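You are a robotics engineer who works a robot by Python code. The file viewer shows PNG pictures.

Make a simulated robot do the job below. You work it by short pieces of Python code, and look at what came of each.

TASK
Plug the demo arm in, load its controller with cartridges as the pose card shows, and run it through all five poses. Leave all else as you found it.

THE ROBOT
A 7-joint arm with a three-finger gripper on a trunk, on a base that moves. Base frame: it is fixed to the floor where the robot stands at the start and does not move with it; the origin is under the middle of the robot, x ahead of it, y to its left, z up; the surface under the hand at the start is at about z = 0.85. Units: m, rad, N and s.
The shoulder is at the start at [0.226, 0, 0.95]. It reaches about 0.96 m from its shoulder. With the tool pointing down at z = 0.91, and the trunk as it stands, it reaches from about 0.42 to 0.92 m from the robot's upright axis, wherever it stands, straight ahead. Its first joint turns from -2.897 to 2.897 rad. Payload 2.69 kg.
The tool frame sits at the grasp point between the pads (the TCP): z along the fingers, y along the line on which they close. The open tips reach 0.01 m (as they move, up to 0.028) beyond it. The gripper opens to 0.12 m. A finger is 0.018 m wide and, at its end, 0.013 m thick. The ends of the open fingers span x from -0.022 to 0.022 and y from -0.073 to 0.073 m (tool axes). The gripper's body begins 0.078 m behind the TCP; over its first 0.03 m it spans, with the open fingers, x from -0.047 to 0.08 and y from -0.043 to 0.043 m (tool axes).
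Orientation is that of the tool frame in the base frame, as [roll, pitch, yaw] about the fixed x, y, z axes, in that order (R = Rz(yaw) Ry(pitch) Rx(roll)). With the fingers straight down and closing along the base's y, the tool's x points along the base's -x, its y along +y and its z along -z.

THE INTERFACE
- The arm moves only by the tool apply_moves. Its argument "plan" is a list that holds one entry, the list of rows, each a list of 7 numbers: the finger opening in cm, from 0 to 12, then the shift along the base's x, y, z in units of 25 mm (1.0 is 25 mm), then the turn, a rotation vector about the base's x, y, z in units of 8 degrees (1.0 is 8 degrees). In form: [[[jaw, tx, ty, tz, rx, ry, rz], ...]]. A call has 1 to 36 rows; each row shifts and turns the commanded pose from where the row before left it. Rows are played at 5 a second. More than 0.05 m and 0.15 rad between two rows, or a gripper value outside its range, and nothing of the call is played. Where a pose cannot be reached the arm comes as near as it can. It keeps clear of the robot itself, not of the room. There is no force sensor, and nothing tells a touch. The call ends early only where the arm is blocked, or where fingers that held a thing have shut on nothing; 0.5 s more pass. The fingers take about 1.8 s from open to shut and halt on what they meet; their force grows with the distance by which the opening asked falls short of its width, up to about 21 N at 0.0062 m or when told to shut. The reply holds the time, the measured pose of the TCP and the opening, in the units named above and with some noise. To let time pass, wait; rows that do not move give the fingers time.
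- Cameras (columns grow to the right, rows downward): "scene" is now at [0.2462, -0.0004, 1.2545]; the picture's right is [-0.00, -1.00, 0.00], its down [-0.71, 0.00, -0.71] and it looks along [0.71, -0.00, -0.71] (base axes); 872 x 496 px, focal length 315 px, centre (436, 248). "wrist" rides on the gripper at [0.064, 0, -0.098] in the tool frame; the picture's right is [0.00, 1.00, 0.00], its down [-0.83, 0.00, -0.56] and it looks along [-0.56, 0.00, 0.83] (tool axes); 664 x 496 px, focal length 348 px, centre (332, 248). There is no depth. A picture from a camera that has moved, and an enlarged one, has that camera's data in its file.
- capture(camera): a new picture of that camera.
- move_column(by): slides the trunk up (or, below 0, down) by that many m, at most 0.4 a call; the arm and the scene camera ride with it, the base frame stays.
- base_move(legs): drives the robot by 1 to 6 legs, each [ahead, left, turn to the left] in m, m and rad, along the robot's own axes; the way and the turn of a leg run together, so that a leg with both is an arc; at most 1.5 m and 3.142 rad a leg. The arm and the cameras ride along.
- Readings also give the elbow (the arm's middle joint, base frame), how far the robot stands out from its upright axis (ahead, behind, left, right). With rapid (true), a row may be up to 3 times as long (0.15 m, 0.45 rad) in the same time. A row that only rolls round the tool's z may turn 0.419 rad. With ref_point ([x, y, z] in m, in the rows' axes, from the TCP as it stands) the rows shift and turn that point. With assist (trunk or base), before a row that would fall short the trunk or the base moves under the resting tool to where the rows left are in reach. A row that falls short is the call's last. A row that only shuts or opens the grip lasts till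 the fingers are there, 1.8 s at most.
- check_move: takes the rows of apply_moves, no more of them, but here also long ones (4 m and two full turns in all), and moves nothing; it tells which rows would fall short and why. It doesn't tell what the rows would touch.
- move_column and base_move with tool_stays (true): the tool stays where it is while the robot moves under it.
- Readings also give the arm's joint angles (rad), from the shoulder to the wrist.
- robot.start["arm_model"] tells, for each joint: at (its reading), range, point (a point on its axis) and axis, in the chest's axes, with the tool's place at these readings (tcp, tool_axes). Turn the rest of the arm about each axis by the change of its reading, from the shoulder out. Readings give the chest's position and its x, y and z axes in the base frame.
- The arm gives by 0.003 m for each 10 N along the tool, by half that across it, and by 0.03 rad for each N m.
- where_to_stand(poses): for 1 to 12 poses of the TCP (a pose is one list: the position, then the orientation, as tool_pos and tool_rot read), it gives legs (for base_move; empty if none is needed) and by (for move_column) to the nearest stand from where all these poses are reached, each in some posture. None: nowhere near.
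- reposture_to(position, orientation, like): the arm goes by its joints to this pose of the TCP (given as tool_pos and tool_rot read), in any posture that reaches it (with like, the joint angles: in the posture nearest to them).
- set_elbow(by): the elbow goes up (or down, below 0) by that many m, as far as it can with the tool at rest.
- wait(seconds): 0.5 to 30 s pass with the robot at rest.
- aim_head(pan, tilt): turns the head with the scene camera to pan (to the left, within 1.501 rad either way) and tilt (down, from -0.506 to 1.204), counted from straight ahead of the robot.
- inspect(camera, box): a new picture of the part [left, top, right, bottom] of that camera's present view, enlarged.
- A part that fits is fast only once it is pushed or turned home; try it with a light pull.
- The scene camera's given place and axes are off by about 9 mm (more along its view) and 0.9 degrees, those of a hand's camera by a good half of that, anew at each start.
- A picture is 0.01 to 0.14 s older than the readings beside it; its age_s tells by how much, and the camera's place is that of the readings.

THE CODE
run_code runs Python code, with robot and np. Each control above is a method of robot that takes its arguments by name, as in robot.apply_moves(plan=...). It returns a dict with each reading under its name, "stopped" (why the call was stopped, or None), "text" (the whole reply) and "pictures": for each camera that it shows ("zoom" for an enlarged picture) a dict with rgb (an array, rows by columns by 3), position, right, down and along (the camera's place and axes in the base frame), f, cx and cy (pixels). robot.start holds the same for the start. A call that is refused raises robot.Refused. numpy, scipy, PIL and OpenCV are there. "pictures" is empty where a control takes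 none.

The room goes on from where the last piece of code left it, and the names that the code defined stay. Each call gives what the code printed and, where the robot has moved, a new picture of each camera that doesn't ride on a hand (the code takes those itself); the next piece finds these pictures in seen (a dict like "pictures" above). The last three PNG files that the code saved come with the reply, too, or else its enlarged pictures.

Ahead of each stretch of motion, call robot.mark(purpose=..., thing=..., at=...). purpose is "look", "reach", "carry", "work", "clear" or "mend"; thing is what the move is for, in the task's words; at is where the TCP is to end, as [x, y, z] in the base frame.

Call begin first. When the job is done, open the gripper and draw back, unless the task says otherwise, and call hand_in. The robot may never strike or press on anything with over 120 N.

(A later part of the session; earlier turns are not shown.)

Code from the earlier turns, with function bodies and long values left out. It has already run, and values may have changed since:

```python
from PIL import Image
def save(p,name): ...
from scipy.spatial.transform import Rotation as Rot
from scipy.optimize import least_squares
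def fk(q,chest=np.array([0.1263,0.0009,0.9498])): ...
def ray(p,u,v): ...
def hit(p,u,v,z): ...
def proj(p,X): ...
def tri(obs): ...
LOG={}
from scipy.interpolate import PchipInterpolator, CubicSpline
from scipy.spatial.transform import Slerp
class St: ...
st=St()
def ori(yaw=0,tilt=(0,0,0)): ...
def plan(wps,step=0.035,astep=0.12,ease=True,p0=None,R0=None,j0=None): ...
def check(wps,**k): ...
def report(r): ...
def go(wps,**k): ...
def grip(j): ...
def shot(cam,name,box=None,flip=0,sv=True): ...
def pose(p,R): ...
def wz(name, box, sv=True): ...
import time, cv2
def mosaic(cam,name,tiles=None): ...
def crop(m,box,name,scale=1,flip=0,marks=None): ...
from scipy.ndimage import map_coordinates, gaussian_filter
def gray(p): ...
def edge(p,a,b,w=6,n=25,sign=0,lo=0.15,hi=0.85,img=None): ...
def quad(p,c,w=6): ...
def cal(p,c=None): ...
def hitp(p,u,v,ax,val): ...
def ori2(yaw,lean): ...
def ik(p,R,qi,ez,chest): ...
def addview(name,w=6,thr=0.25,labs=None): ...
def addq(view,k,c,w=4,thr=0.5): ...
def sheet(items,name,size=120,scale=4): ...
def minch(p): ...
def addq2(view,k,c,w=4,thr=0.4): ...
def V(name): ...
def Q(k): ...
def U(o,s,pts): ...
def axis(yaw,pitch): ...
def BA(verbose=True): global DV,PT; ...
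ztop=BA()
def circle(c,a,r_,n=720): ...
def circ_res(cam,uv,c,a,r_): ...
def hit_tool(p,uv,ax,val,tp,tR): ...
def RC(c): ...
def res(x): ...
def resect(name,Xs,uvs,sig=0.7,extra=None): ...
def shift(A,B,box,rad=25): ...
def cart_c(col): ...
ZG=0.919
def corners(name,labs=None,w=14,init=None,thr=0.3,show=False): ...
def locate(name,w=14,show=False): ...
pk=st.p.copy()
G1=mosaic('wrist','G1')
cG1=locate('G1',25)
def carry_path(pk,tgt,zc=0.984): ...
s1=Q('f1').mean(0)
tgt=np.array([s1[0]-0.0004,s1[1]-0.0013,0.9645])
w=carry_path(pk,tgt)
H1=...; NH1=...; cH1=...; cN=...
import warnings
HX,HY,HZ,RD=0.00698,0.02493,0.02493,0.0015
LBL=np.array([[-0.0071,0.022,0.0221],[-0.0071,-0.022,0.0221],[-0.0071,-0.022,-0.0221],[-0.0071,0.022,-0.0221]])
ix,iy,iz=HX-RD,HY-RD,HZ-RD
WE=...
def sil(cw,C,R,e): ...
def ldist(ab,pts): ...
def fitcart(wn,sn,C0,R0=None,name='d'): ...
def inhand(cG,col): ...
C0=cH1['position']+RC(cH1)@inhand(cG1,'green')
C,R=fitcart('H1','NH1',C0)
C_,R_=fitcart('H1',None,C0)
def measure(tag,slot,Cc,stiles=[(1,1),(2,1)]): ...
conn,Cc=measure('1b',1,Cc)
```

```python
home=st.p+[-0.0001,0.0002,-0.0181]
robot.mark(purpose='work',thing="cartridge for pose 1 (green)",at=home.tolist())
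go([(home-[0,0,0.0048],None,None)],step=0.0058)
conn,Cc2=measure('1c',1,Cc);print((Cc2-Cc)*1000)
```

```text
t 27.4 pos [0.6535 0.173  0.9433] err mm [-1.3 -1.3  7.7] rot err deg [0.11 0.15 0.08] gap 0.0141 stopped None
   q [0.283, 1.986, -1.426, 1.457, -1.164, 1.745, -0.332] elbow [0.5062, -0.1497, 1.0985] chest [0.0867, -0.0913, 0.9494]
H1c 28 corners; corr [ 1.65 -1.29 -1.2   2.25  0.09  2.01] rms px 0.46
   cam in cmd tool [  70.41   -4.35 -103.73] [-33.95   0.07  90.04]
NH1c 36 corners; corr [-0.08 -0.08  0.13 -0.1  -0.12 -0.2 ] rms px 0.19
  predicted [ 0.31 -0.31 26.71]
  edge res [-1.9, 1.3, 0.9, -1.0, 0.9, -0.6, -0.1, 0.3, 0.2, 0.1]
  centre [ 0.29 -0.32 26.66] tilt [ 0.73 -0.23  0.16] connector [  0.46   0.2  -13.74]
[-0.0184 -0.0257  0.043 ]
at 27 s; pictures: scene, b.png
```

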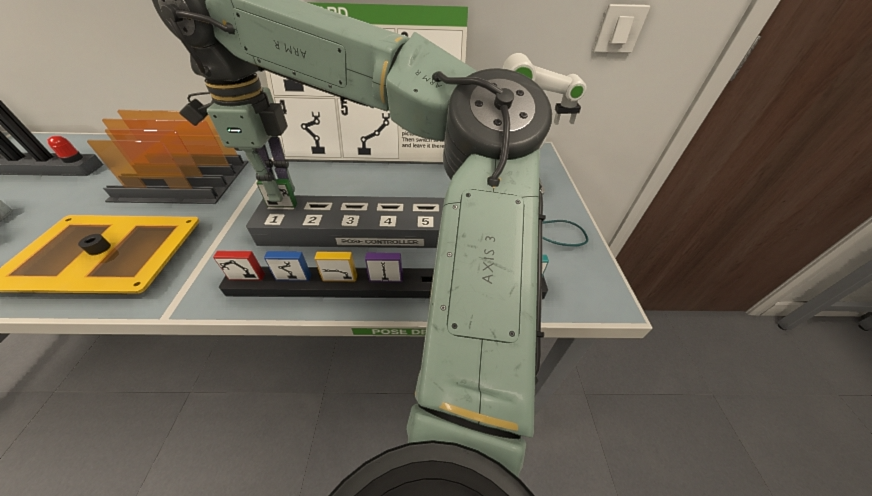

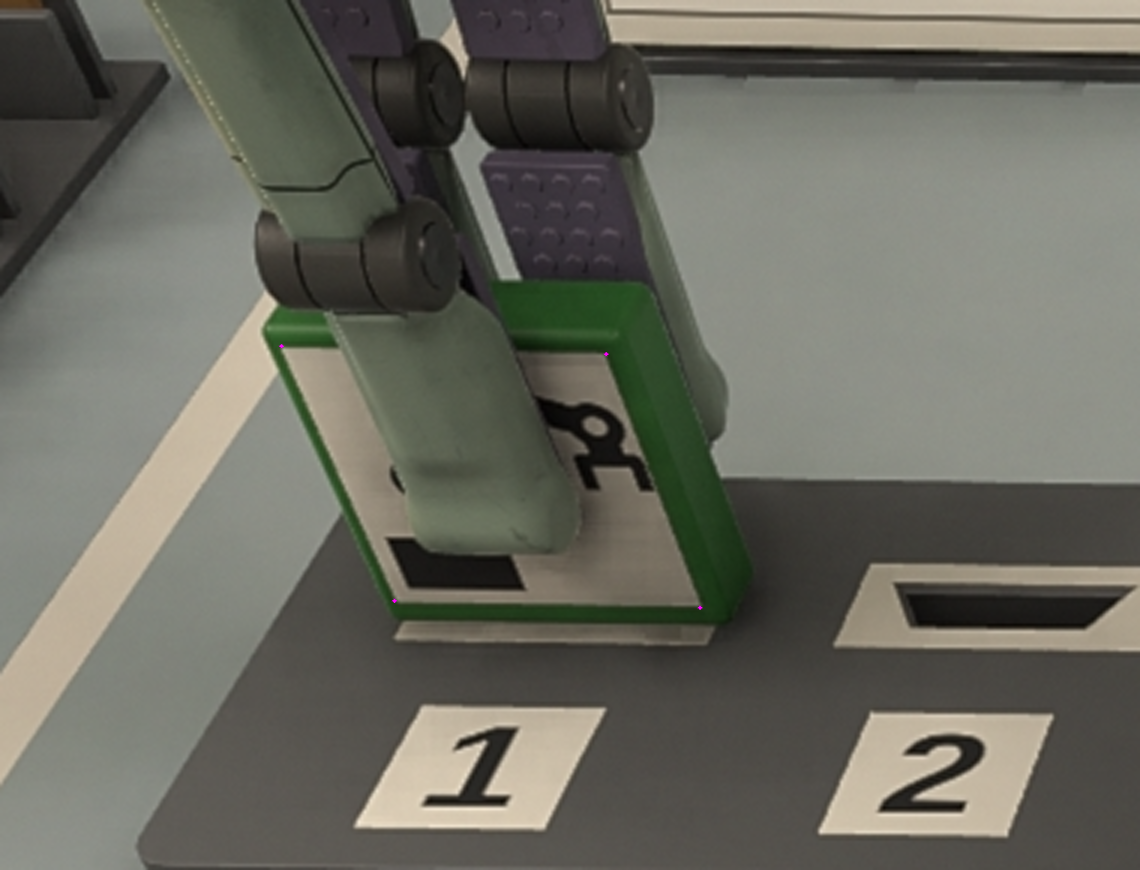

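```python
crop(LOG['H1c'],(900,1200,1900,1984),'a',1)
shot('scene','c',[350,240,450,300]);
```

```text
at 27 s; pictures: a.png, c.png
```

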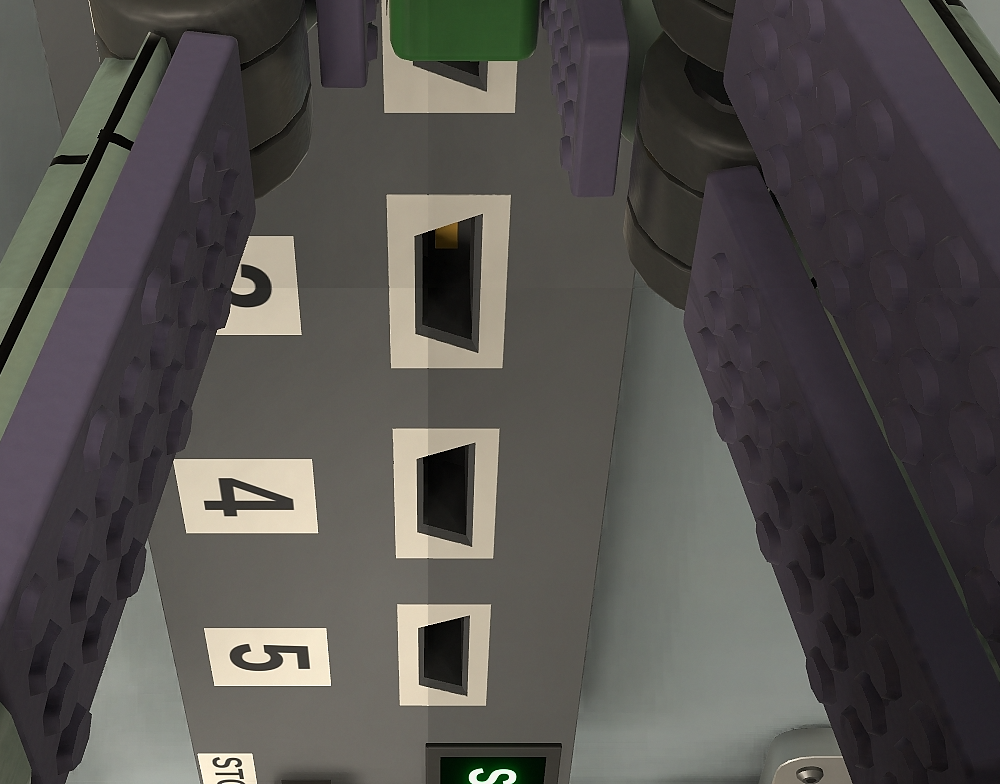

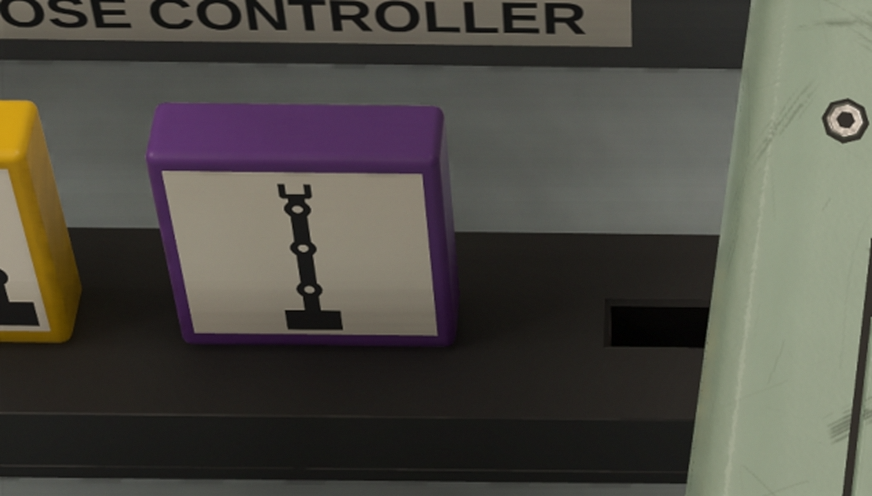

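```python
crop(H1,(1280,1270,1440,1660),'a',3)
print(tri([(V('H1'),1360,1344),(V('H1c'),1346.5,1449)]),ztop)
c2=dict(V('H1'));c2['position']=c2['position']+Q('f3').mean(0)-Q('f4').mean(0)
print(tri([(V('H1'),1360,1344),(c2,1357,1546)]))
```

```text
(array([0.6536, 0.0435, 0.8828]), [0.0, 0.0]) 0.8933195441148152
(array([0.6538, 0.0393, 0.879 ]), [0.0, 0.0])
at 27 s; pictures: a.png
```

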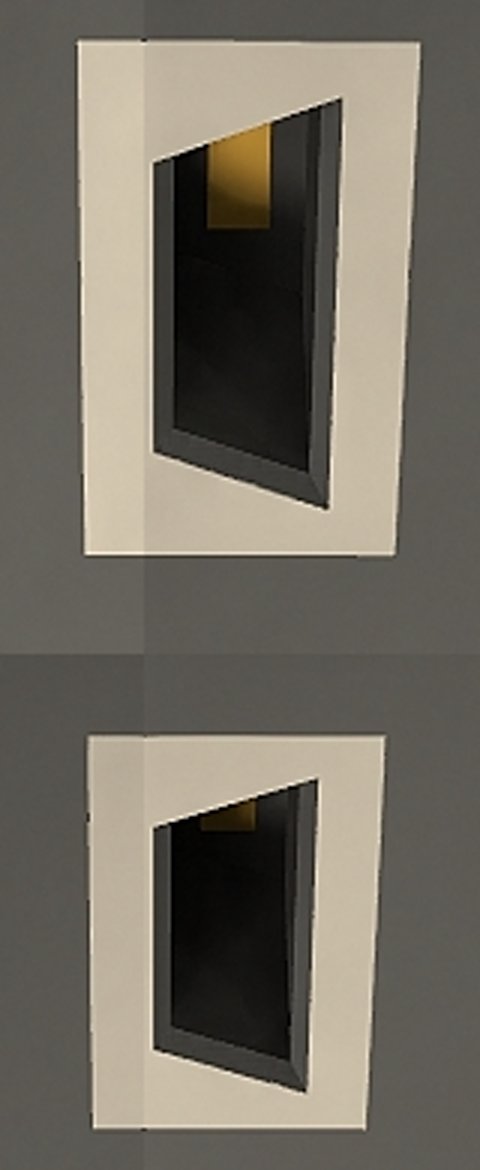

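```python
print(tri([(V('H1'),1359.7,1346.3),(c2,1356,1547)]))
go([((st.p[0],st.p[1],0.9448),None,None)],step=0.005)
conn,Cc2=measure('1d',1,Cc);print((Cc2-Cc)*1000)
```

```text
(array([0.6537, 0.0378, 0.8782]), [0.0, 0.0])
t 28.3 pos [0.654  0.1742 0.9431] err mm [-0.8 -0.1 -1.7] rot err deg [0.34 0.38 0.08] gap 0.0141 stopped None
   q [0.281, 1.99, -1.424, 1.45, -1.159, 1.752, -0.333] elbow [0.5102, -0.1483, 1.0974] chest [0.0866, -0.0897, 0.9489]
H1d 28 corners; corr [ 0.03 -0.34 -1.79  3.57  0.64  1.72] rms px 0.46
   cam in cmd tool [ 70.54  -3.57 -96.04] [-33.97  -0.2   90.05]
NH1d 36 corners; corr [-0.05 -0.02  0.06 -0.18 -0.11 -0.1 ] rms px 0.19
  predicted [ 0.52 -0.24 28.23]
  edge res [-1.2, 1.8, 0.9, -1.0, 1.0, -0.7, 0.0, 0.4, 0.4, 0.1]
  centre [ 0.5  -0.26 28.15] tilt [ 0.69 -0.04  0.12] connector [  0.52   0.22 -12.25]
[-0.0242 -0.0243  0.0854]
at 28 s; pictures: scene, b.png
```

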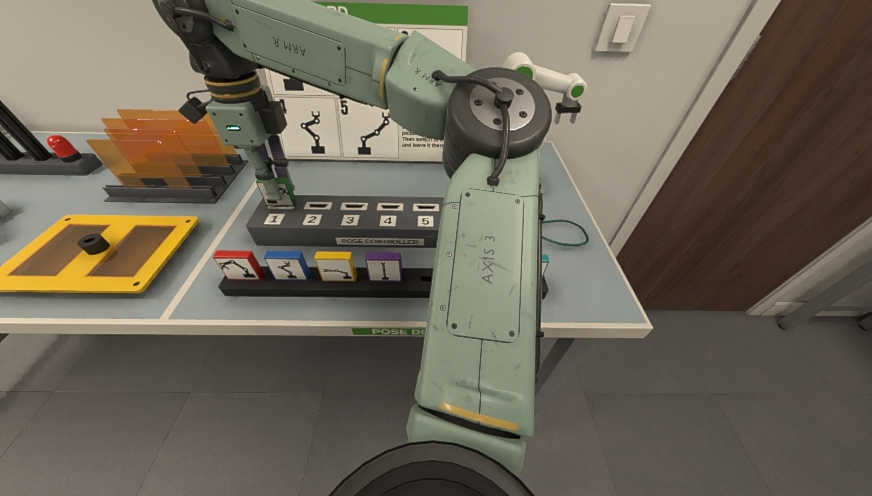

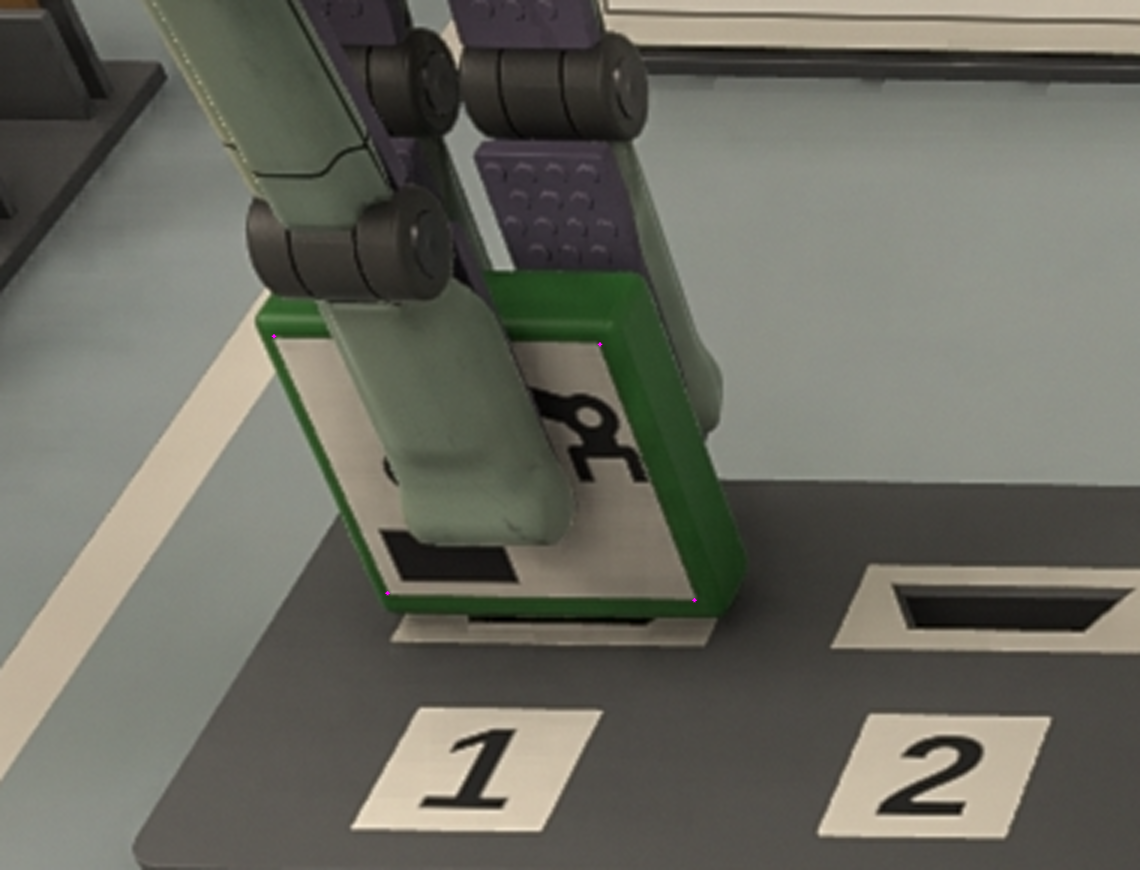

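```python
def labelfit(sn,C0,xfix,ry=0,rz=0):
    cs=V(sn);S=minch(LOG[sn]);x=np.r_[C0[1:],0.]
    def mk(x):return np.r_[xfix,x[:2]],Rot.from_rotvec([x[2],ry,rz])
    for ws in (6,3,2.5):
        C,R=mk(x);uv=proj(cs,C+R.apply(LBL));so=[]
        for i in range(4):
            a,b=uv[i],uv[(i+1)%4];d=b-a;nn=np.array([-d[1],d[0]]);sg=np.sign(nn@(uv.mean(0)-a))
            so.append(np.vstack([edge(S,a,b,ws,n=14,sign=sg,lo=lo,hi=hi)[2] for lo,hi in (((0.04,0.12),(0.88,0.96)) if i==0 else ((0.08,0.45),(0.55,0.94)))]))
        def res(x):
            C,R=mk(x);uv=proj(cs,C+R.apply(LBL));return [ldist(uv[[i,(i+1)%4]],so[i]) for i in range(4)]
        x=least_squares(lambda x:np.concatenate(res(x)),x,x_scale=0.001,loss='soft_l1',f_scale=0.3).x
    angs=[]
    for i in range(4):
        X=np.array([hitp(cs,*p_,0,xfix-0.0071) for p_ in so[i]])
        angs.append(np.degrees(np.polyfit(X[:,1],X[:,2],1)[0] if i%2==0 else -np.polyfit(X[:,2],X[:,1],1)[0]))
    print(sn,x[:2],'tilt',np.degrees(x[2]).round(2),'edges',np.round(angs,2));return x
for col in ('blue','purple','green','orange'):labelfit('N3',cart_c(col),cart_c(col)[0])
labelfit('NG1',cart_c('green'),cart_c('green')[0])
for n_,z,dx in (('NH1',0.0498,-0.0023),('NH1b',0.043,0),('NH1c',0.0267,0.0003),('NH1d',0.028,0.0005)):labelfit(n_,s1+[0,0,z],s1[0]+dx)
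C,R=fitcart('G1','NG1',cart_c('green'));print((C-cart_c('green'))*1000,np.degrees(R.as_rotvec()))
C,R=fitcart('M12',None,cart_c('green'));print((C-cart_c('green'))*1000,np.degrees(R.as_rotvec()))
p=shot('wrist','a',[300,335,380,395]);Image.fromarray((255*(p['rgb']/255.)**0.5).astype(np.uint8)).resize((1328,992),Image.BICUBIC).save('a.png')
im=NH1['rgb'][750:850,1030:1200];Image.fromarray((255*(im/255.)**0.5).astype(np.uint8)).resize((1360,800),Image.BICUBIC).save('b.png')
```

```text
N3 [0.1174 0.8959] tilt -0.06 edges [-0.09 -0.05  0.03  0.  ]
N3 [-0.0224  0.8961] tilt -0.06 edges [-0.12 -0.01  0.01 -0.  ]
N3 [-0.0922  0.896 ] tilt 0.09 edges [ 0.24  0.01 -0.05  0.04]
N3 [-0.162  0.896] tilt 0.01 edges [-0.04  0.05 -0.04  0.07]
NG1 [-0.0917  0.8957] tilt 0.07 edges [0.19 0.   0.24 0.  ]
NH1 [0.1743 0.943 ] tilt -0.02 edges [ 0.02 -0.04  0.02 -0.1 ]
NH1b [0.1744 0.9364] tilt -0.08 edges [-0.06 -0.09  0.   -0.15]
NH1c [0.1747 0.9199] tilt 0.07 edges [ 0.16 -0.04  0.1  -0.08]
NH1d [0.1748 0.9214] tilt 0.03 edges [-0.03  0.11  0.09  0.13]
  edge res [-1.6, 0.7, 1.0, -0.9, 0.7, -0.0, 0.7, 0.9, -0.3, -0.3]
[-0.2499  0.6037 -0.1138] [ 0.7591 -0.3196  0.1693]
  edge res [-0.3, 0.2, 0.1, -0.2, 0.1, -0.1]
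[ 0.1848 -0.4097 -1.0808] [ 1.6054  0.0561 -0.0013]
at 28 s; pictures: a.png, b.png
```

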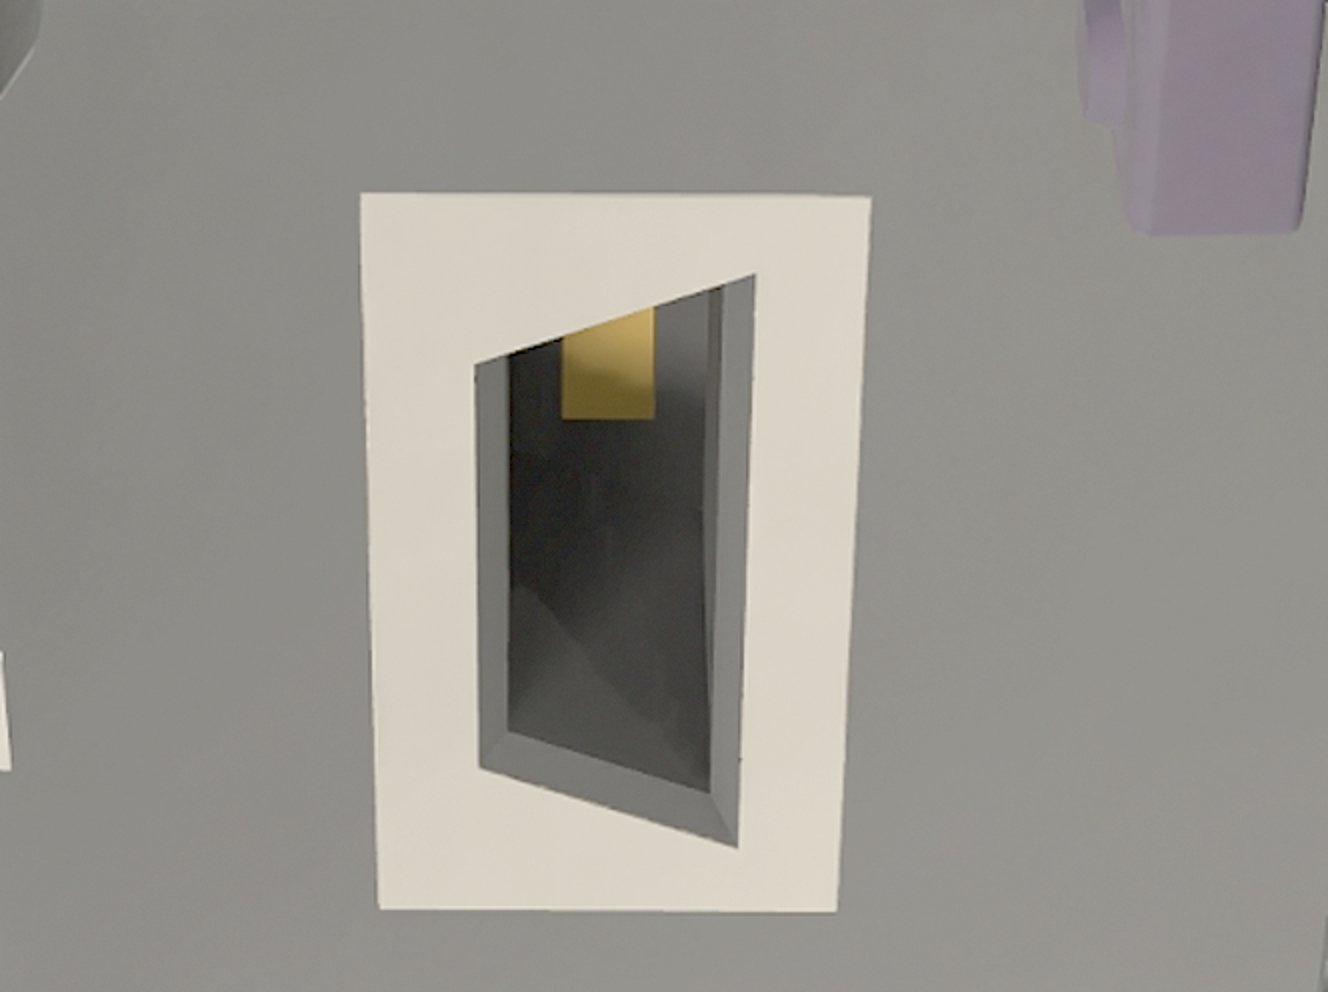

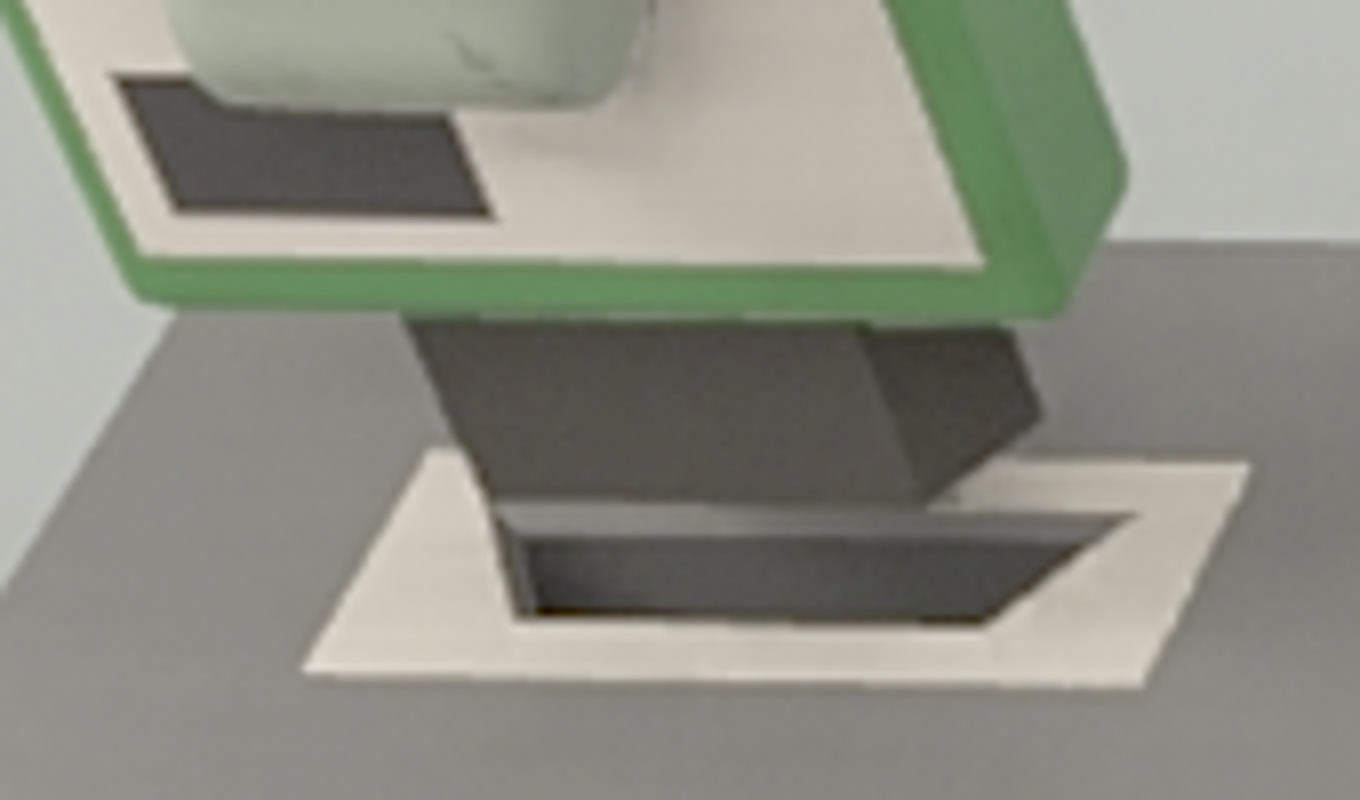

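```python
def local(cam,fk,corn,uv):
    X=Q(fk);pr=proj(cam,X);corn=np.array(corn,float);order=[np.linalg.norm(corn-corn.mean(0)-(p_-pr.mean(0)),axis=1).argmin() for p_ in pr]
    ideal=np.sign(X[:,:2]-X[:,:2].mean(0))*[0.00985,0.02275]
    Hm=cv2.getPerspectiveTransform(corn[order].astype(np.float32),ideal.astype(np.float32));h=Hm@np.r_[uv,1];h=h[:2]/h[2]
    d=X.mean(0)+np.r_[h,0]-cam['position'];return h*1000,d[:2]/-d[2]
A=[local(V('H1'),'f3',[(78,41),(420,42),(395,555),(85,555)],(239,229)),local(V('H1'),'f4',[(88,735),(386,736),(366,1129),(93,1129)],(228,831)),local(V('H1d'),'f3',[(360,192),(872,196),(837,912),(379,909)],(608,419))]
for a_ in A:print(a_)
print('depth,yend',np.polyfit([-a_[1][1] for a_ in A],[a_[0][1] for a_ in A],1))
for HZ in (0.0255,0.026):
  for RD in (0.0015,0.002):
    ix,iy,iz=HX-RD,HY-RD,HZ-RD
    WE=[((ix,iy,iz),(ix,-iy,iz)),((-ix,iy,iz),(-ix,-iy,iz)),((ix,iy,iz),(ix,iy,-iz)),((-ix,iy,iz),(-ix,iy,-iz)),((-ix,iy,-iz),(ix,iy,-iz)),((-ix,-iy,iz),(ix,-iy,iz))]
    C,R=fitcart('H1c','NH1c',s1+[0.0003,-0.0003,0.0267]);print(HZ,RD,(C-s1)*1000,np.degrees(R.as_rotvec()))
print(hitp(V('N3'),850+690,1129,0,0.5027), hitp(V('M2'),1400,382,0,hit(V('M1'),1400,86,0.87)[0]))
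```

```text
(array([-0.4097,  7.1573]), array([ 0.0295, -1.1222]))
(array([-0.4967, 12.4221]), array([ 0.0286, -1.4682]))
(array([-0.2227,  9.5286]), array([ 0.0136, -1.2736]))
depth,yend [15.199  -9.8739]
  edge res [-2.4, 0.9, 1.5, -0.9, -0.2, 0.8, 1.3, 0.1, -0.8, 0.1]
0.0255 0.0015 [ 0.3679 -0.2816 26.303 ] [-0.0293 -0.2964  0.2551]
  edge res [-1.7, 0.7, 0.4, -0.3, 0.3, 0.0, 0.5, 0.5, -0.1, -0.1]
0.0255 0.002 [ 0.3261 -0.2552 26.522 ] [ 0.3988 -0.2859  0.1429]
  edge res [-2.6, 0.7, 1.6, -0.9, -0.5, 2.0, 2.3, 0.2, -2.0, 0.0]
0.026 0.0015 [ 0.3596 -0.2921 25.9631] [-0.7694 -0.2383  0.2319]
  edge res [-1.9, 0.5, 0.7, -0.4, -0.3, 1.2, 1.7, 0.5, -1.2, -0.1]
0.026 0.002 [ 0.3518 -0.2359 26.2036] [-0.3323 -0.3037  0.2011]
[ 0.5027 -0.0211  0.8697] [ 0.488  -0.0521  0.8688]
at 28 s; pictures: none, as the robot has not moved
```

```python
def chroma(p,uv):
    im=gaussian_filter(p['rgb'].astype(np.float32),(0.8,0.8,0));u,v=np.array(uv).astype(int)
    ref=im[v-3:v+3,u-3:u+3].mean((0,1));ref-=ref.mean();ref/=np.linalg.norm(ref);return im@ref
# tangent planes to the lower front edge from several view angles
def lower_edge(view,C,w=5):
    c=V(view);p=LOG[view];g=chroma(p,proj(c,C+[0,-0.021,0.0255]))
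    d=C+[-0.007,0,-0.026]-c['position'];al=np.arctan2(-d[2],d[0])
    zz=-0.0266+0.002*(1-(1-np.sin(al))/np.cos(al))
    ab=proj(c,C+np.array([[-0.007,0.02,zz],[-0.007,-0.02,zz]]));dd=ab[1]-ab[0];nn=np.array([-dd[1],dd[0]])
    l,e,pts=edge(p,*ab,w,sign=np.sign(nn@(proj(c,C+[-0.007,0,0])-ab[0])),img=g)
    z=np.mean([hitp(c,*q,0,C[0]-0.007)[2] for q in pts])-C[2];print(view,np.degrees(al).round(1),round(z*1000,2),round(e,2));return al,z
D=[lower_edge('N3',cart_c('green'),3),lower_edge('N3',cart_c('orange'),3),lower_edge('N1',cart_c('orange'),3),lower_edge('NH1',s1+[-0.0023,-0.0008,0.0497],3),lower_edge('NH1b',s1+[0,-0.0007,0.0431],3),lower_edge('M2',cart_c('green'),4),lower_edge('M2',cart_c('orange'),4)]
D=np.array(D);k=1-(1-np.sin(D[:,0]))/np.cos(D[:,0])
for r_ in (1.5,2,2.5):print(r_,D[:,1]*1000-r_*k)
# rack top height from its back edge
def eplane(view,X0,X1,w):
    c=V(view);l,e,pts=edge(LOG[view],*proj(c,np.array([X0,X1])),w);o,d0=ray(c,*pts[0]);o,d1=ray(c,*pts[-1])
    out=[np.mean([hit(c,*q,z)[0] for q in pts]) for z in (0.868,0.869,0.870,0.871)];print(view,np.round(out,5),round(e,2))
eplane('N3',(0.532,-0.0515,0.8695),(0.532,-0.0625,0.8695),5)
eplane('M1',(0.532,0.1,0.8695),(0.532,0.04,0.8695),10)
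eplane('M12',(0.532,-0.02,0.8695),(0.532,-0.06,0.8695),10)
eplane('H1',(0.532,0.2,0.8695),(0.532,0.1,0.8695),8)
```

```text
N3 52.1 -25.04 0.08
N3 52.1 -25.18 0.19
N1 56.1 -25.16 0.18
NH1 37.2 -25.48 0.24
NH1b 37.6 -25.47 0.17
M2 75.9 -24.13 0.11
M2 75.9 -24.24 0.11
1.5 [-26.0287 -26.1653 -26.2054 -26.2352 -26.2293 -25.4439 -25.5572]
2 [-26.3571 -26.4937 -26.553  -26.4869 -26.4831 -25.8821 -25.9955]
2.5 [-26.6855 -26.8222 -26.9005 -26.7385 -26.7368 -26.3204 -26.4338]
N3 [0.5325 0.5316 0.5308 0.5299] 0.06
M1 [0.5322 0.5319 0.5317 0.5315] 0.06
M12 [0.532  0.5318 0.5317 0.5315] 0.06
H1 [0.5311 0.5317 0.5323 0.5329] 0.07
at 28 s; pictures: none, as the robot has not moved
```

```python
RD=0.002;HZ=0.0252;HB=0.0263
ix,iy,iz,ib=0.0069-RD,HY-RD,HZ-RD,HB-RD
WE=[((ix,iy,iz),(ix,-iy,iz)),((-ix,iy,iz),(-ix,-iy,iz)),((ix,iy,iz),(ix,iy,-ib)),((-ix,iy,iz),(-ix,iy,-ib)),((-ix,iy,-ib),(ix,iy,-ib)),((-ix,-iy,iz),(ix,-iy,iz))]
robot.mark(purpose='work',thing="cartridge for pose 1 (green)",at=[st.p[0],st.p[1],0.942])
go([((st.p[0]-0.0004,st.p[1]+0.0002,0.9365),None,None)],step=0.0045)
conn,Cc2=measure('1e',1,Cc);print((Cc2-Cc)*1000)
```

```text
t 29.0 pos [0.6538 0.1742 0.9417] err mm [-0.6 -0.3  5.2] rot err deg [ 0.17 -0.09  0.02] gap 0.0141 stopped None
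   q [0.284, 1.988, -1.426, 1.463, -1.166, 1.744, -0.328] elbow [0.5106, -0.1499, 1.0978] chest [0.0862, -0.0899, 0.9494]
H1e 28 corners; corr [ 1.79 -0.39 -0.51  2.46  1.24  3.35] rms px 0.47
   cam in cmd tool [  70.18   -4.4  -102.85] [-33.93   0.25  90.05]
NH1e 36 corners; corr [-0.14 -0.13  0.2  -0.16 -0.11 -0.15] rms px 0.19
  predicted [ 0.23 -0.31 26.72]
  edge res [-0.1, -0.1, -0.9, 0.4, 0.1, -0.3, -0.1, 0.4, 0.3, 0.2]
  centre [ 0.18 -0.36 26.7 ] tilt [ 0.16 -0.39 -0.03] connector [  0.45  -0.25 -13.7 ]
[-0.0541  0.0312  0.0449]
at 29 s; pictures: scene, b.png
```

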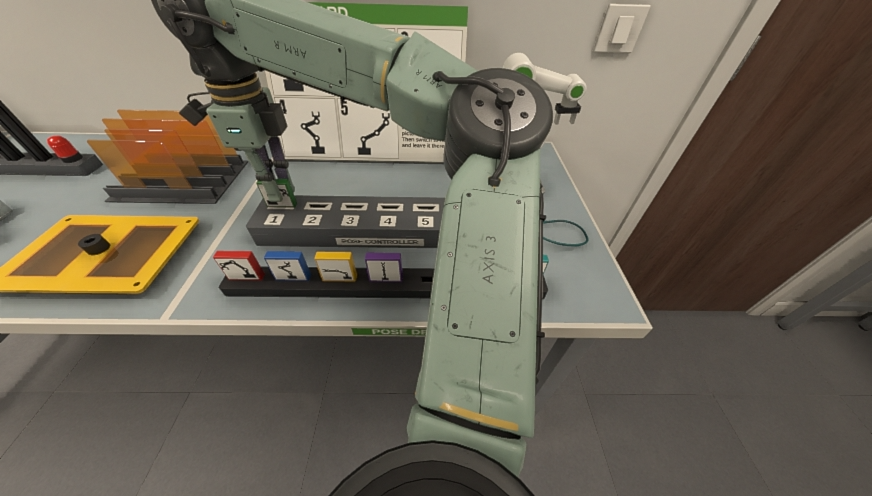

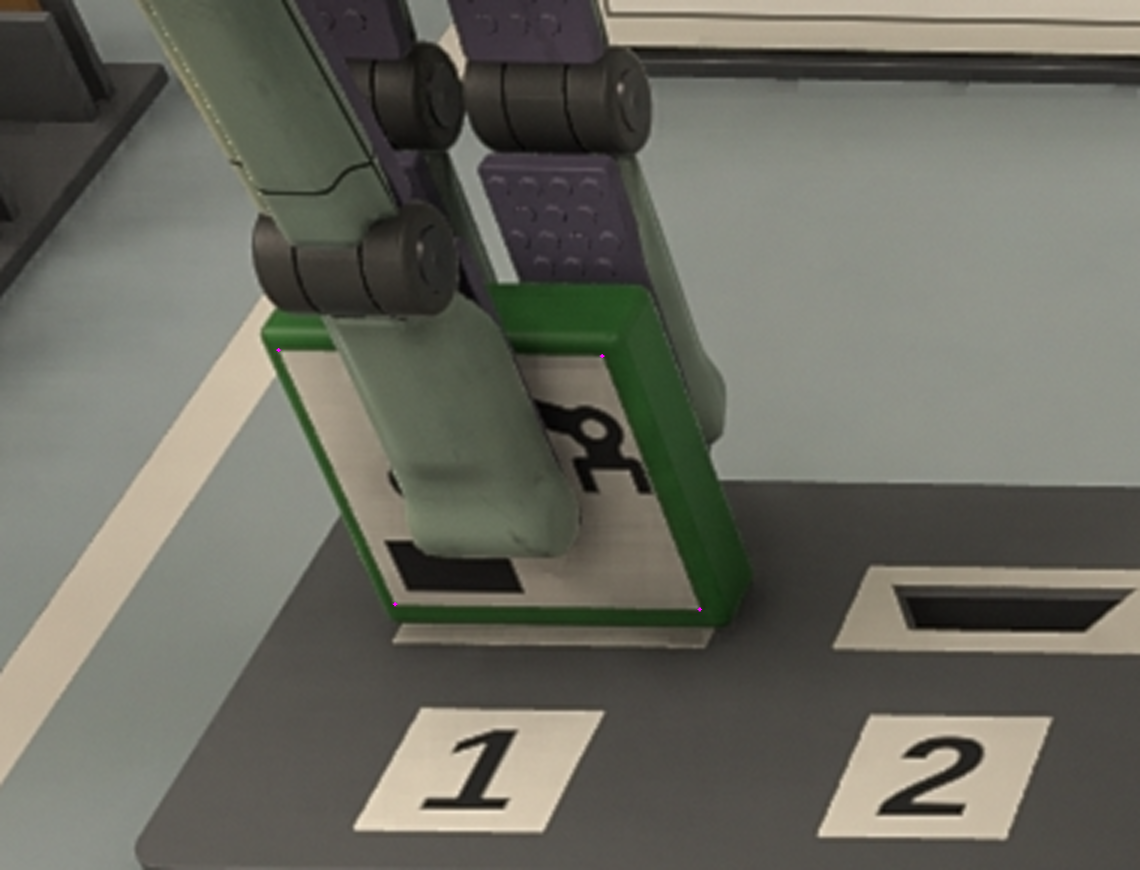

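```python
def release_and(wps,dz,jaw=2.8,**k):
    p1=st.p+[0,0,dz]
    rows,p,R,j=plan(wps,p0=p1,j0=jaw,**k)
    rows=[[jaw,0,0,dz/0.025,0,0,0],[jaw,0,0,0,0,0,0]]+rows
    t=robot.check_move(plan=[rows])['text'];print(len(rows),t)
    assert 'every' in t
    r=robot.apply_moves(plan=[rows]);st.p,st.R,st.j=p,R,j;report(r)
    if r['stopped']:print(r['text']);st.p=st.mp.copy();st.R=st.mR
    return r
robot.mark(purpose='clear',thing="cartridge for pose 1 (green)",at=[st.p[0],st.p[1],0.982])
release_and([((st.p[0],st.p[1]-0.004,0.982),None,None)],0.005,step=0.02)
W=mosaic('wrist','H1f',tiles=[(i,j) for i in (1,2) for j in range(4)]);crop(W,(900,400,1900,1984),'a',0.8)
```

```text
7 every row is in reach
t 30.8 pos [0.6556 0.1702 0.981 ] err mm [ 1.2 -0.3 -1. ] rot err deg [ 0.17 -0.09  0.02] gap 0.0283 stopped None
   q [0.271, 2.037, -1.391, 1.388, -1.133, 1.806, -0.36] elbow [0.5028, -0.1423, 1.1177] chest [0.0868, -0.0897, 0.949]
at 31 s; pictures: scene, a.png
```

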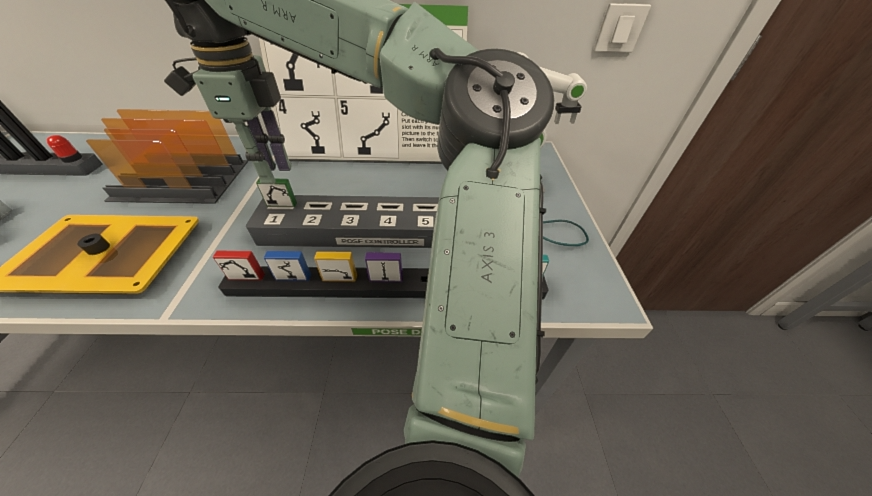

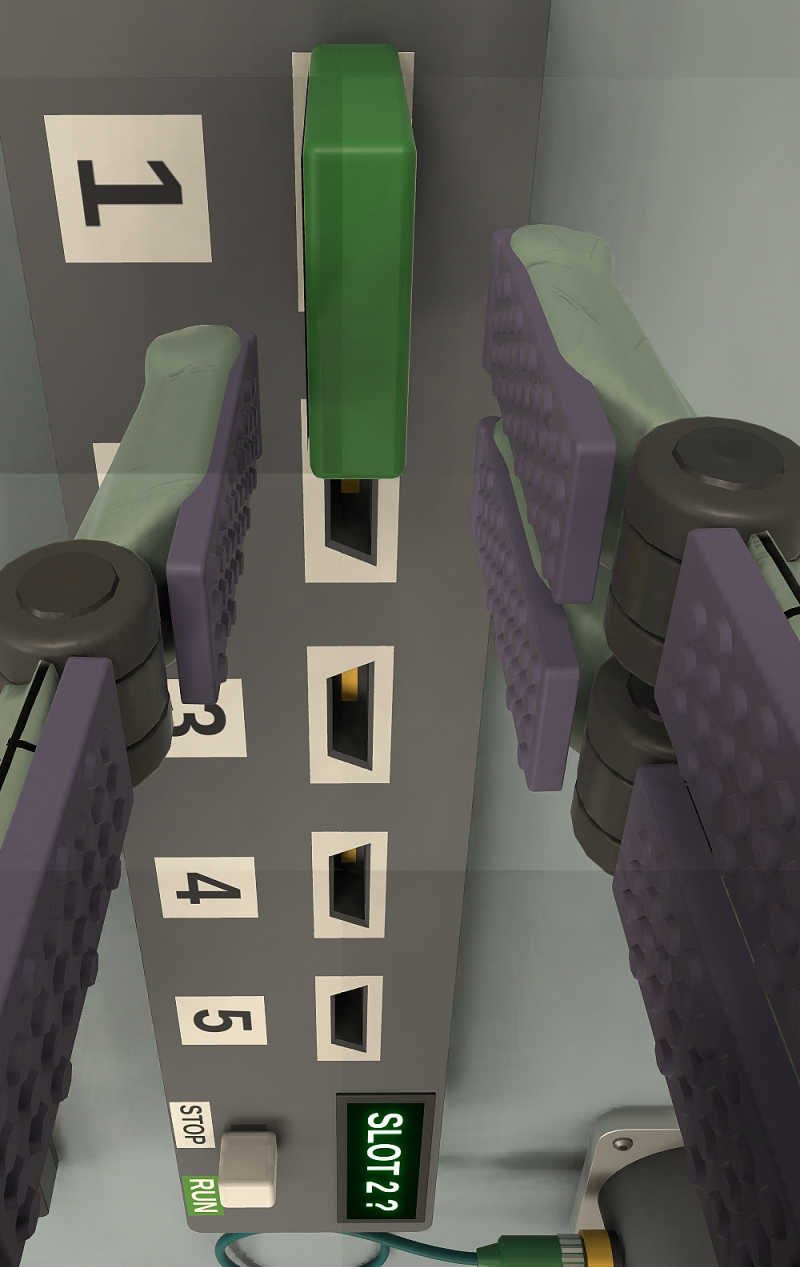

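```python
def plan(wps,step=0.035,astep=0.12,ease=True,p0=None,R0=None,j0=None):
    ps=[st.p if p0 is None else np.array(p0)];Rs=[st.R if R0 is None else R0];js=[st.j if j0 is None else j0]
    for p,R,j in wps:
        ps.append(np.array(p,float));Rs.append(Rs[-1] if R is None else R);js.append(js[-1] if j is None else j)
    ps=np.array(ps);step=np.broadcast_to(step,len(wps))
    c=[max(np.linalg.norm(ps[i+1]-ps[i])/step[i],(Rs[i+1]*Rs[i].inv()).magnitude()/astep,1e-3) for i in range(len(wps))]
    s=np.r_[0,np.cumsum(c)]
    f=PchipInterpolator(s,ps);sl=Slerp(s,Rot.concatenate(Rs))
    n=max(1,int(np.ceil(s[-1]-1e-6)))+(1 if ease and s[-1]>2 else 0)
    while True:
        w=np.ones(n)
        if ease and n>=4: w[0]=w[-1]=0.4;w[1]=w[-2]=0.85
        u=np.clip(np.r_[0,np.cumsum(w)]/w.sum()*s[-1],0,s[-1])
        Pp=f(u);RR=sl(u);J=np.interp(u,s,js)
        dp=np.diff(Pp,axis=0);dr=np.array([(RR[i+1]*RR[i].inv()).as_rotvec() for i in range(n)])
        if np.linalg.norm(dp,axis=1).max()<0.049 and np.linalg.norm(dr,axis=1).max()<0.148:break
        n+=1
    st.path=Pp
    rows=[[float(J[i+1]),*map(float,dp[i]/0.025),*map(float,np.degrees(dr[i])/8)] for i in range(n)]
    return rows,ps[-1],Rs[-1],js[-1]
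def reach_path(c,frm):
    d=frm[:2]-c[:2];d=d/np.linalg.norm(d)
    return [((*(c[:2]+d*0.025),0.978),None,3.2),((c[0],c[1],0.953),None,3.2),((c[0],c[1],ZG),None,2.5)],[0.035,0.018,0.013]
def grasp_look(tag,col):
    W=mosaic('wrist','G'+tag);cw=locate('G'+tag,25) if col in('yellow','blue') else V('G'+tag)
    S=mosaic('scene','NG'+tag,tiles=[(1,1),(1,2),(2,1),(2,2)]);cs=locate('NG'+tag,4)
    C,R=fitcart('G'+tag,None,cart_c(col));Cc=RC(cw).T@(C-cw['position'])
    print('in cam',Cc*1000,'vs green',(Cc-Cc_green)*1000,'-> base',RC(cw)@(Cc-Cc_green)*1000,np.degrees(R.as_rotvec()))
    crop(W,(600,0,2656,1600),'a',0.5);return Cc
C,R=fitcart('G1',None,cart_c('green'));Cc_green=RC(cG1).T@(C-cG1['position']);print(Cc_green*1000,Cc*1000,np.degrees(R.as_rotvec()))
c=cart_c('teal')+[0.0003,0.0005,0]
w,sp=reach_path(c,st.p)
if 'every' in check(w,step=sp):
    print(st.path[-8:])
    robot.mark(purpose='reach',thing="cartridge for pose 2 (teal)",at=[c[0],c[1],ZG])
    go(w,step=sp)
    if np.abs(st.mp-st.p).max()<0.003:
        grip(0);pk=st.p.copy();Cc_t=grasp_look('2','teal')
```

```text
edge res [0.0, 0.0, -0.1, 0.1, -0.0, 0.0]
[  3.3791  -8.6838 137.5841] [  3.4614  -8.6358 138.0322] [-0.5602 -0.2857  0.0362]
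18 every row is in reach
[[ 0.5281 -0.1806  0.9792]
 [ 0.5215 -0.1989  0.9784]
 [ 0.5157 -0.2149  0.9755]
 [ 0.5108 -0.2285  0.9613]
 [ 0.5099 -0.2312  0.9475]
 [ 0.5099 -0.2312  0.9349]
 [ 0.5099 -0.2312  0.9241]
 [ 0.5099 -0.2312  0.919 ]]
t 34.9 pos [ 0.5081 -0.2329  0.9176] err mm [-1.8 -1.7 -1.4] rot err deg [0.11 0.09 0.2 ] gap 0.0255 stopped None
   q [1.559, 1.848, -1.117, 2.142, -1.082, 1.778, -0.874] elbow [0.221, -0.433, 1.0641] chest [0.0869, -0.0911, 0.9498]
t 35.6 pos [ 0.5081 -0.2329  0.9176] err mm [-1.8 -1.7 -1.4] rot err deg [0.11 0.09 0.2 ] gap 0.0144 stopped None
   q [1.559, 1.848, -1.119, 2.142, -1.082, 1.778, -0.874] elbow [0.221, -0.433, 1.0641] chest [0.0869, -0.0911, 0.9498]
NG2 40 corners; corr [-0.03 -0.11  0.1  -0.16 -0.09 -0.18] rms px 0.19
  edge res [0.2, -0.9, 0.5, -0.4, 0.1, 0.0]
in cam [  3.36   -7.616 132.83 ] vs green [-0.0191  1.0679 -4.7541] -> base [-0.0152  1.7921  4.531 ] [-8.1066  0.1862 -0.7819]
at 36 s; pictures: scene, a.png
```

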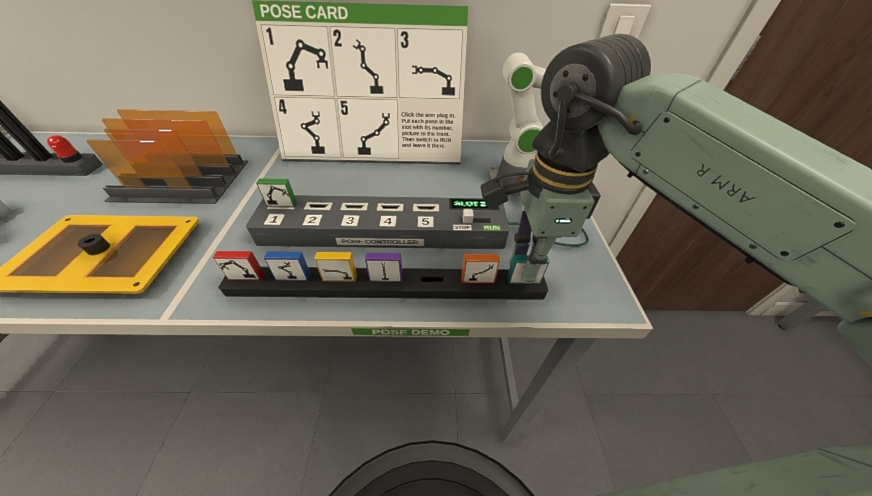

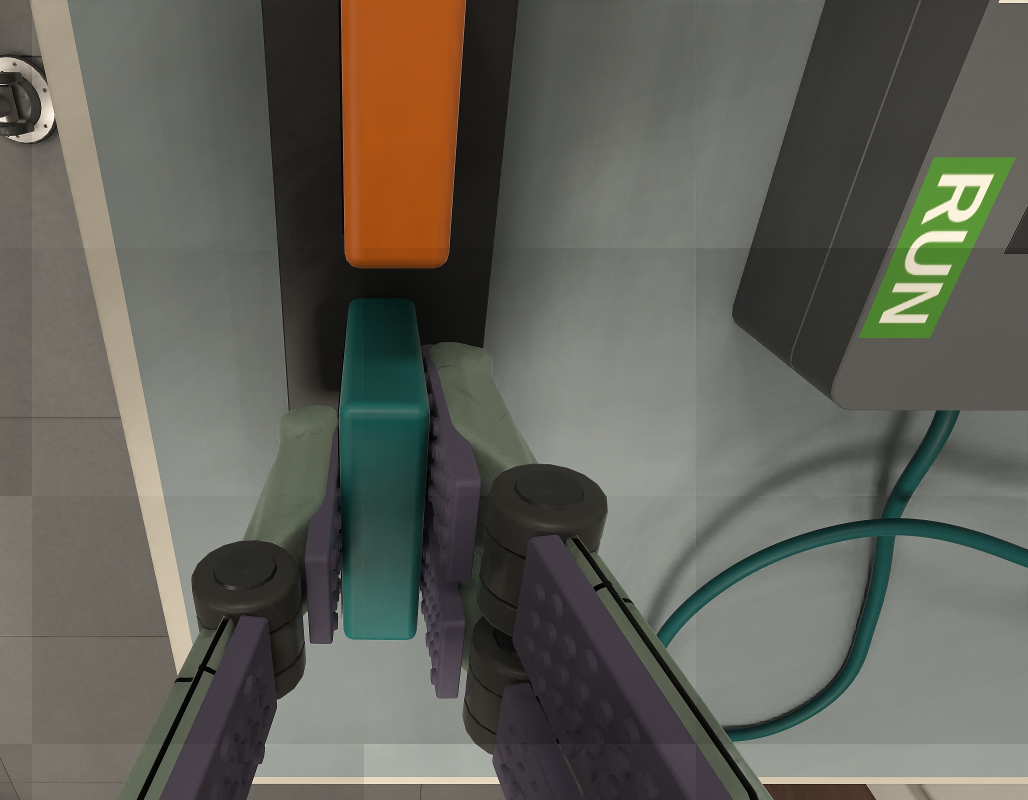

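```python
def fit_in_hand(wn,Cc0):
    # wrist only, cartridge taken as upright; search over the start value
    cw=V(wn);W=LOG[wn];C0=cw['position']+RC(cw)@Cc0
    im=gaussian_filter(W['rgb'].astype(np.float32),(1,1,0))+2;ch=im/im.sum(2,keepdims=True)
    u,v=proj(cw,C0+[0,0,HZ]).astype(int);ref=ch[v-20:v+20,u-20:u+20].mean((0,1))-1/3;ref/=np.linalg.norm(ref)
    g=(im-im.mean(2,keepdims=True))@ref;R=Rot.identity();C=C0
    for ww in (36,6,4):
        wo=[];cen=proj(cw,C)
        for i,e in enumerate(WE):
            ab=sil(cw,C,R,e);d=ab[1]-ab[0];nn=np.array([-d[1],d[0]])
            wo.append(edge(W,*ab,ww if i>3 else min(ww,8),n=12,sign=np.sign(nn@(cen-ab[0])),img=g,lo=0.1,hi=0.9)[2])
        f=lambda C:[ldist(sil(cw,C,R,e),p_) for e,p_ in zip(WE,wo)]
        C=least_squares(lambda C:np.concatenate(f(C)),C,x_scale=0.001,loss='soft_l1').x
    print(wn,'res',[round(float(r_.mean()),1) for r_ in f(C)]);return RC(cw).T@(C-cw['position'])
Cc_green=fit_in_hand('H1',Cc);print(Cc_green*1000,Cc*1000)
Cc_t=fit_in_hand('G2',Cc);off=RC(V('G2'))@(Cc_t-Cc_green);print('offset vs green',off*1000)
labelfit('NG2',cart_c('teal'),cart_c('teal')[0]-0.0005)
crop(LOG['NG2'],(1960,920,2300,1200),'b',3)
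```

```text
H1 res [-0.4, -0.6, -1.1, 0.0, -0.2, 0.1]
[  3.35    -8.6171 137.902 ] [  3.4614  -8.6358 138.0322]
G2 res [-1.3, -0.4, -2.1, -1.0, -0.1, -0.0]
offset vs green [-0.1473 -2.0657  0.3957]
NG2 [-0.232   0.8953] tilt 0.44 edges [1.56 0.36 0.08 0.34]
at 36 s; pictures: b.png
```

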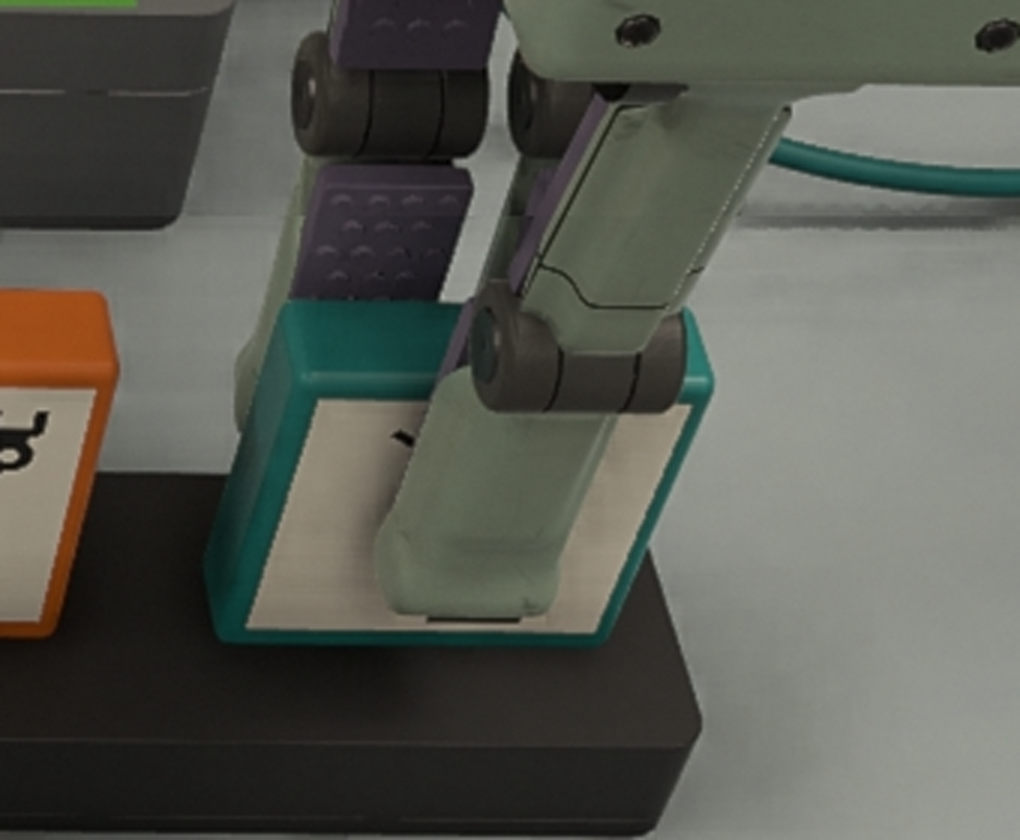

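```python
BIAS=np.array([0.0011,-0.0004])
def carry(slot,col,Cc_):
    s=Q('f%d'%slot).mean(0);off=RC(V('H1'))@(Cc_-Cc_green)
    tgt=np.array([s[0]+BIAS[0],s[1]+BIAS[1],0.9603])-off;pk=st.p.copy();d=tgt-pk
    w=[(pk+[0,0,0.026],None,None),((pk[0]+0.032,pk[1]+0.06*d[1],0.980),None,None),((tgt[0]-0.04,pk[1]+0.87*d[1],0.985),None,None),((tgt[0]-0.004,tgt[1],tgt[2]+0.012),None,None),(tgt,None,None)]
    sp=[0.014,0.025,0.034,0.02,0.007]
    assert 'every' in check(w+[(tgt-[0,0,0.025],None,None)],step=sp+[0.01])
    robot.mark(purpose='carry',thing="cartridge for pose %d (%s)"%(slot,col),at=[tgt[0],tgt[1],0.942])
    go(w,step=sp)
    return measure('%da'%slot,slot,Cc_)
conn,Cc_t2=carry(2,'teal',Cc_t)
```

```text
21 every row is in reach
t 39.7 pos [0.6535 0.1113 0.9607] err mm [-1.4 -1.6  0.8] rot err deg [0.11 0.09 0.2 ] gap 0.0138 stopped None
   q [0.449, 2.018, -1.37, 1.538, -1.119, 1.765, -0.394] elbow [0.49, -0.1986, 1.1085] chest [0.0872, -0.0901, 0.9485]
H2a 23 corners; corr [ 0.94 -0.79 -1.7   0.83 -0.28  2.76] rms px 0.53
   cam in cmd tool [ 70.43  -4.47 -97.08] [-34.13   0.12  89.96]
NH2a 38 corners; corr [-0.05 -0.06  0.1  -0.18 -0.1  -0.03] rms px 0.17
  predicted [ 0.27 -0.21 45.11]
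  edge res [-0.6, 0.1, -0.8, 0.5, -0.3, 0.3, 0.7, 0.8, 0.2, 0.4]
  centre [ 0.48 -0.15 45.24] tilt [-0.17 -0.82  0.09] connector [ 1.06 -0.27  4.84]
at 40 s; pictures: scene, b.png
```

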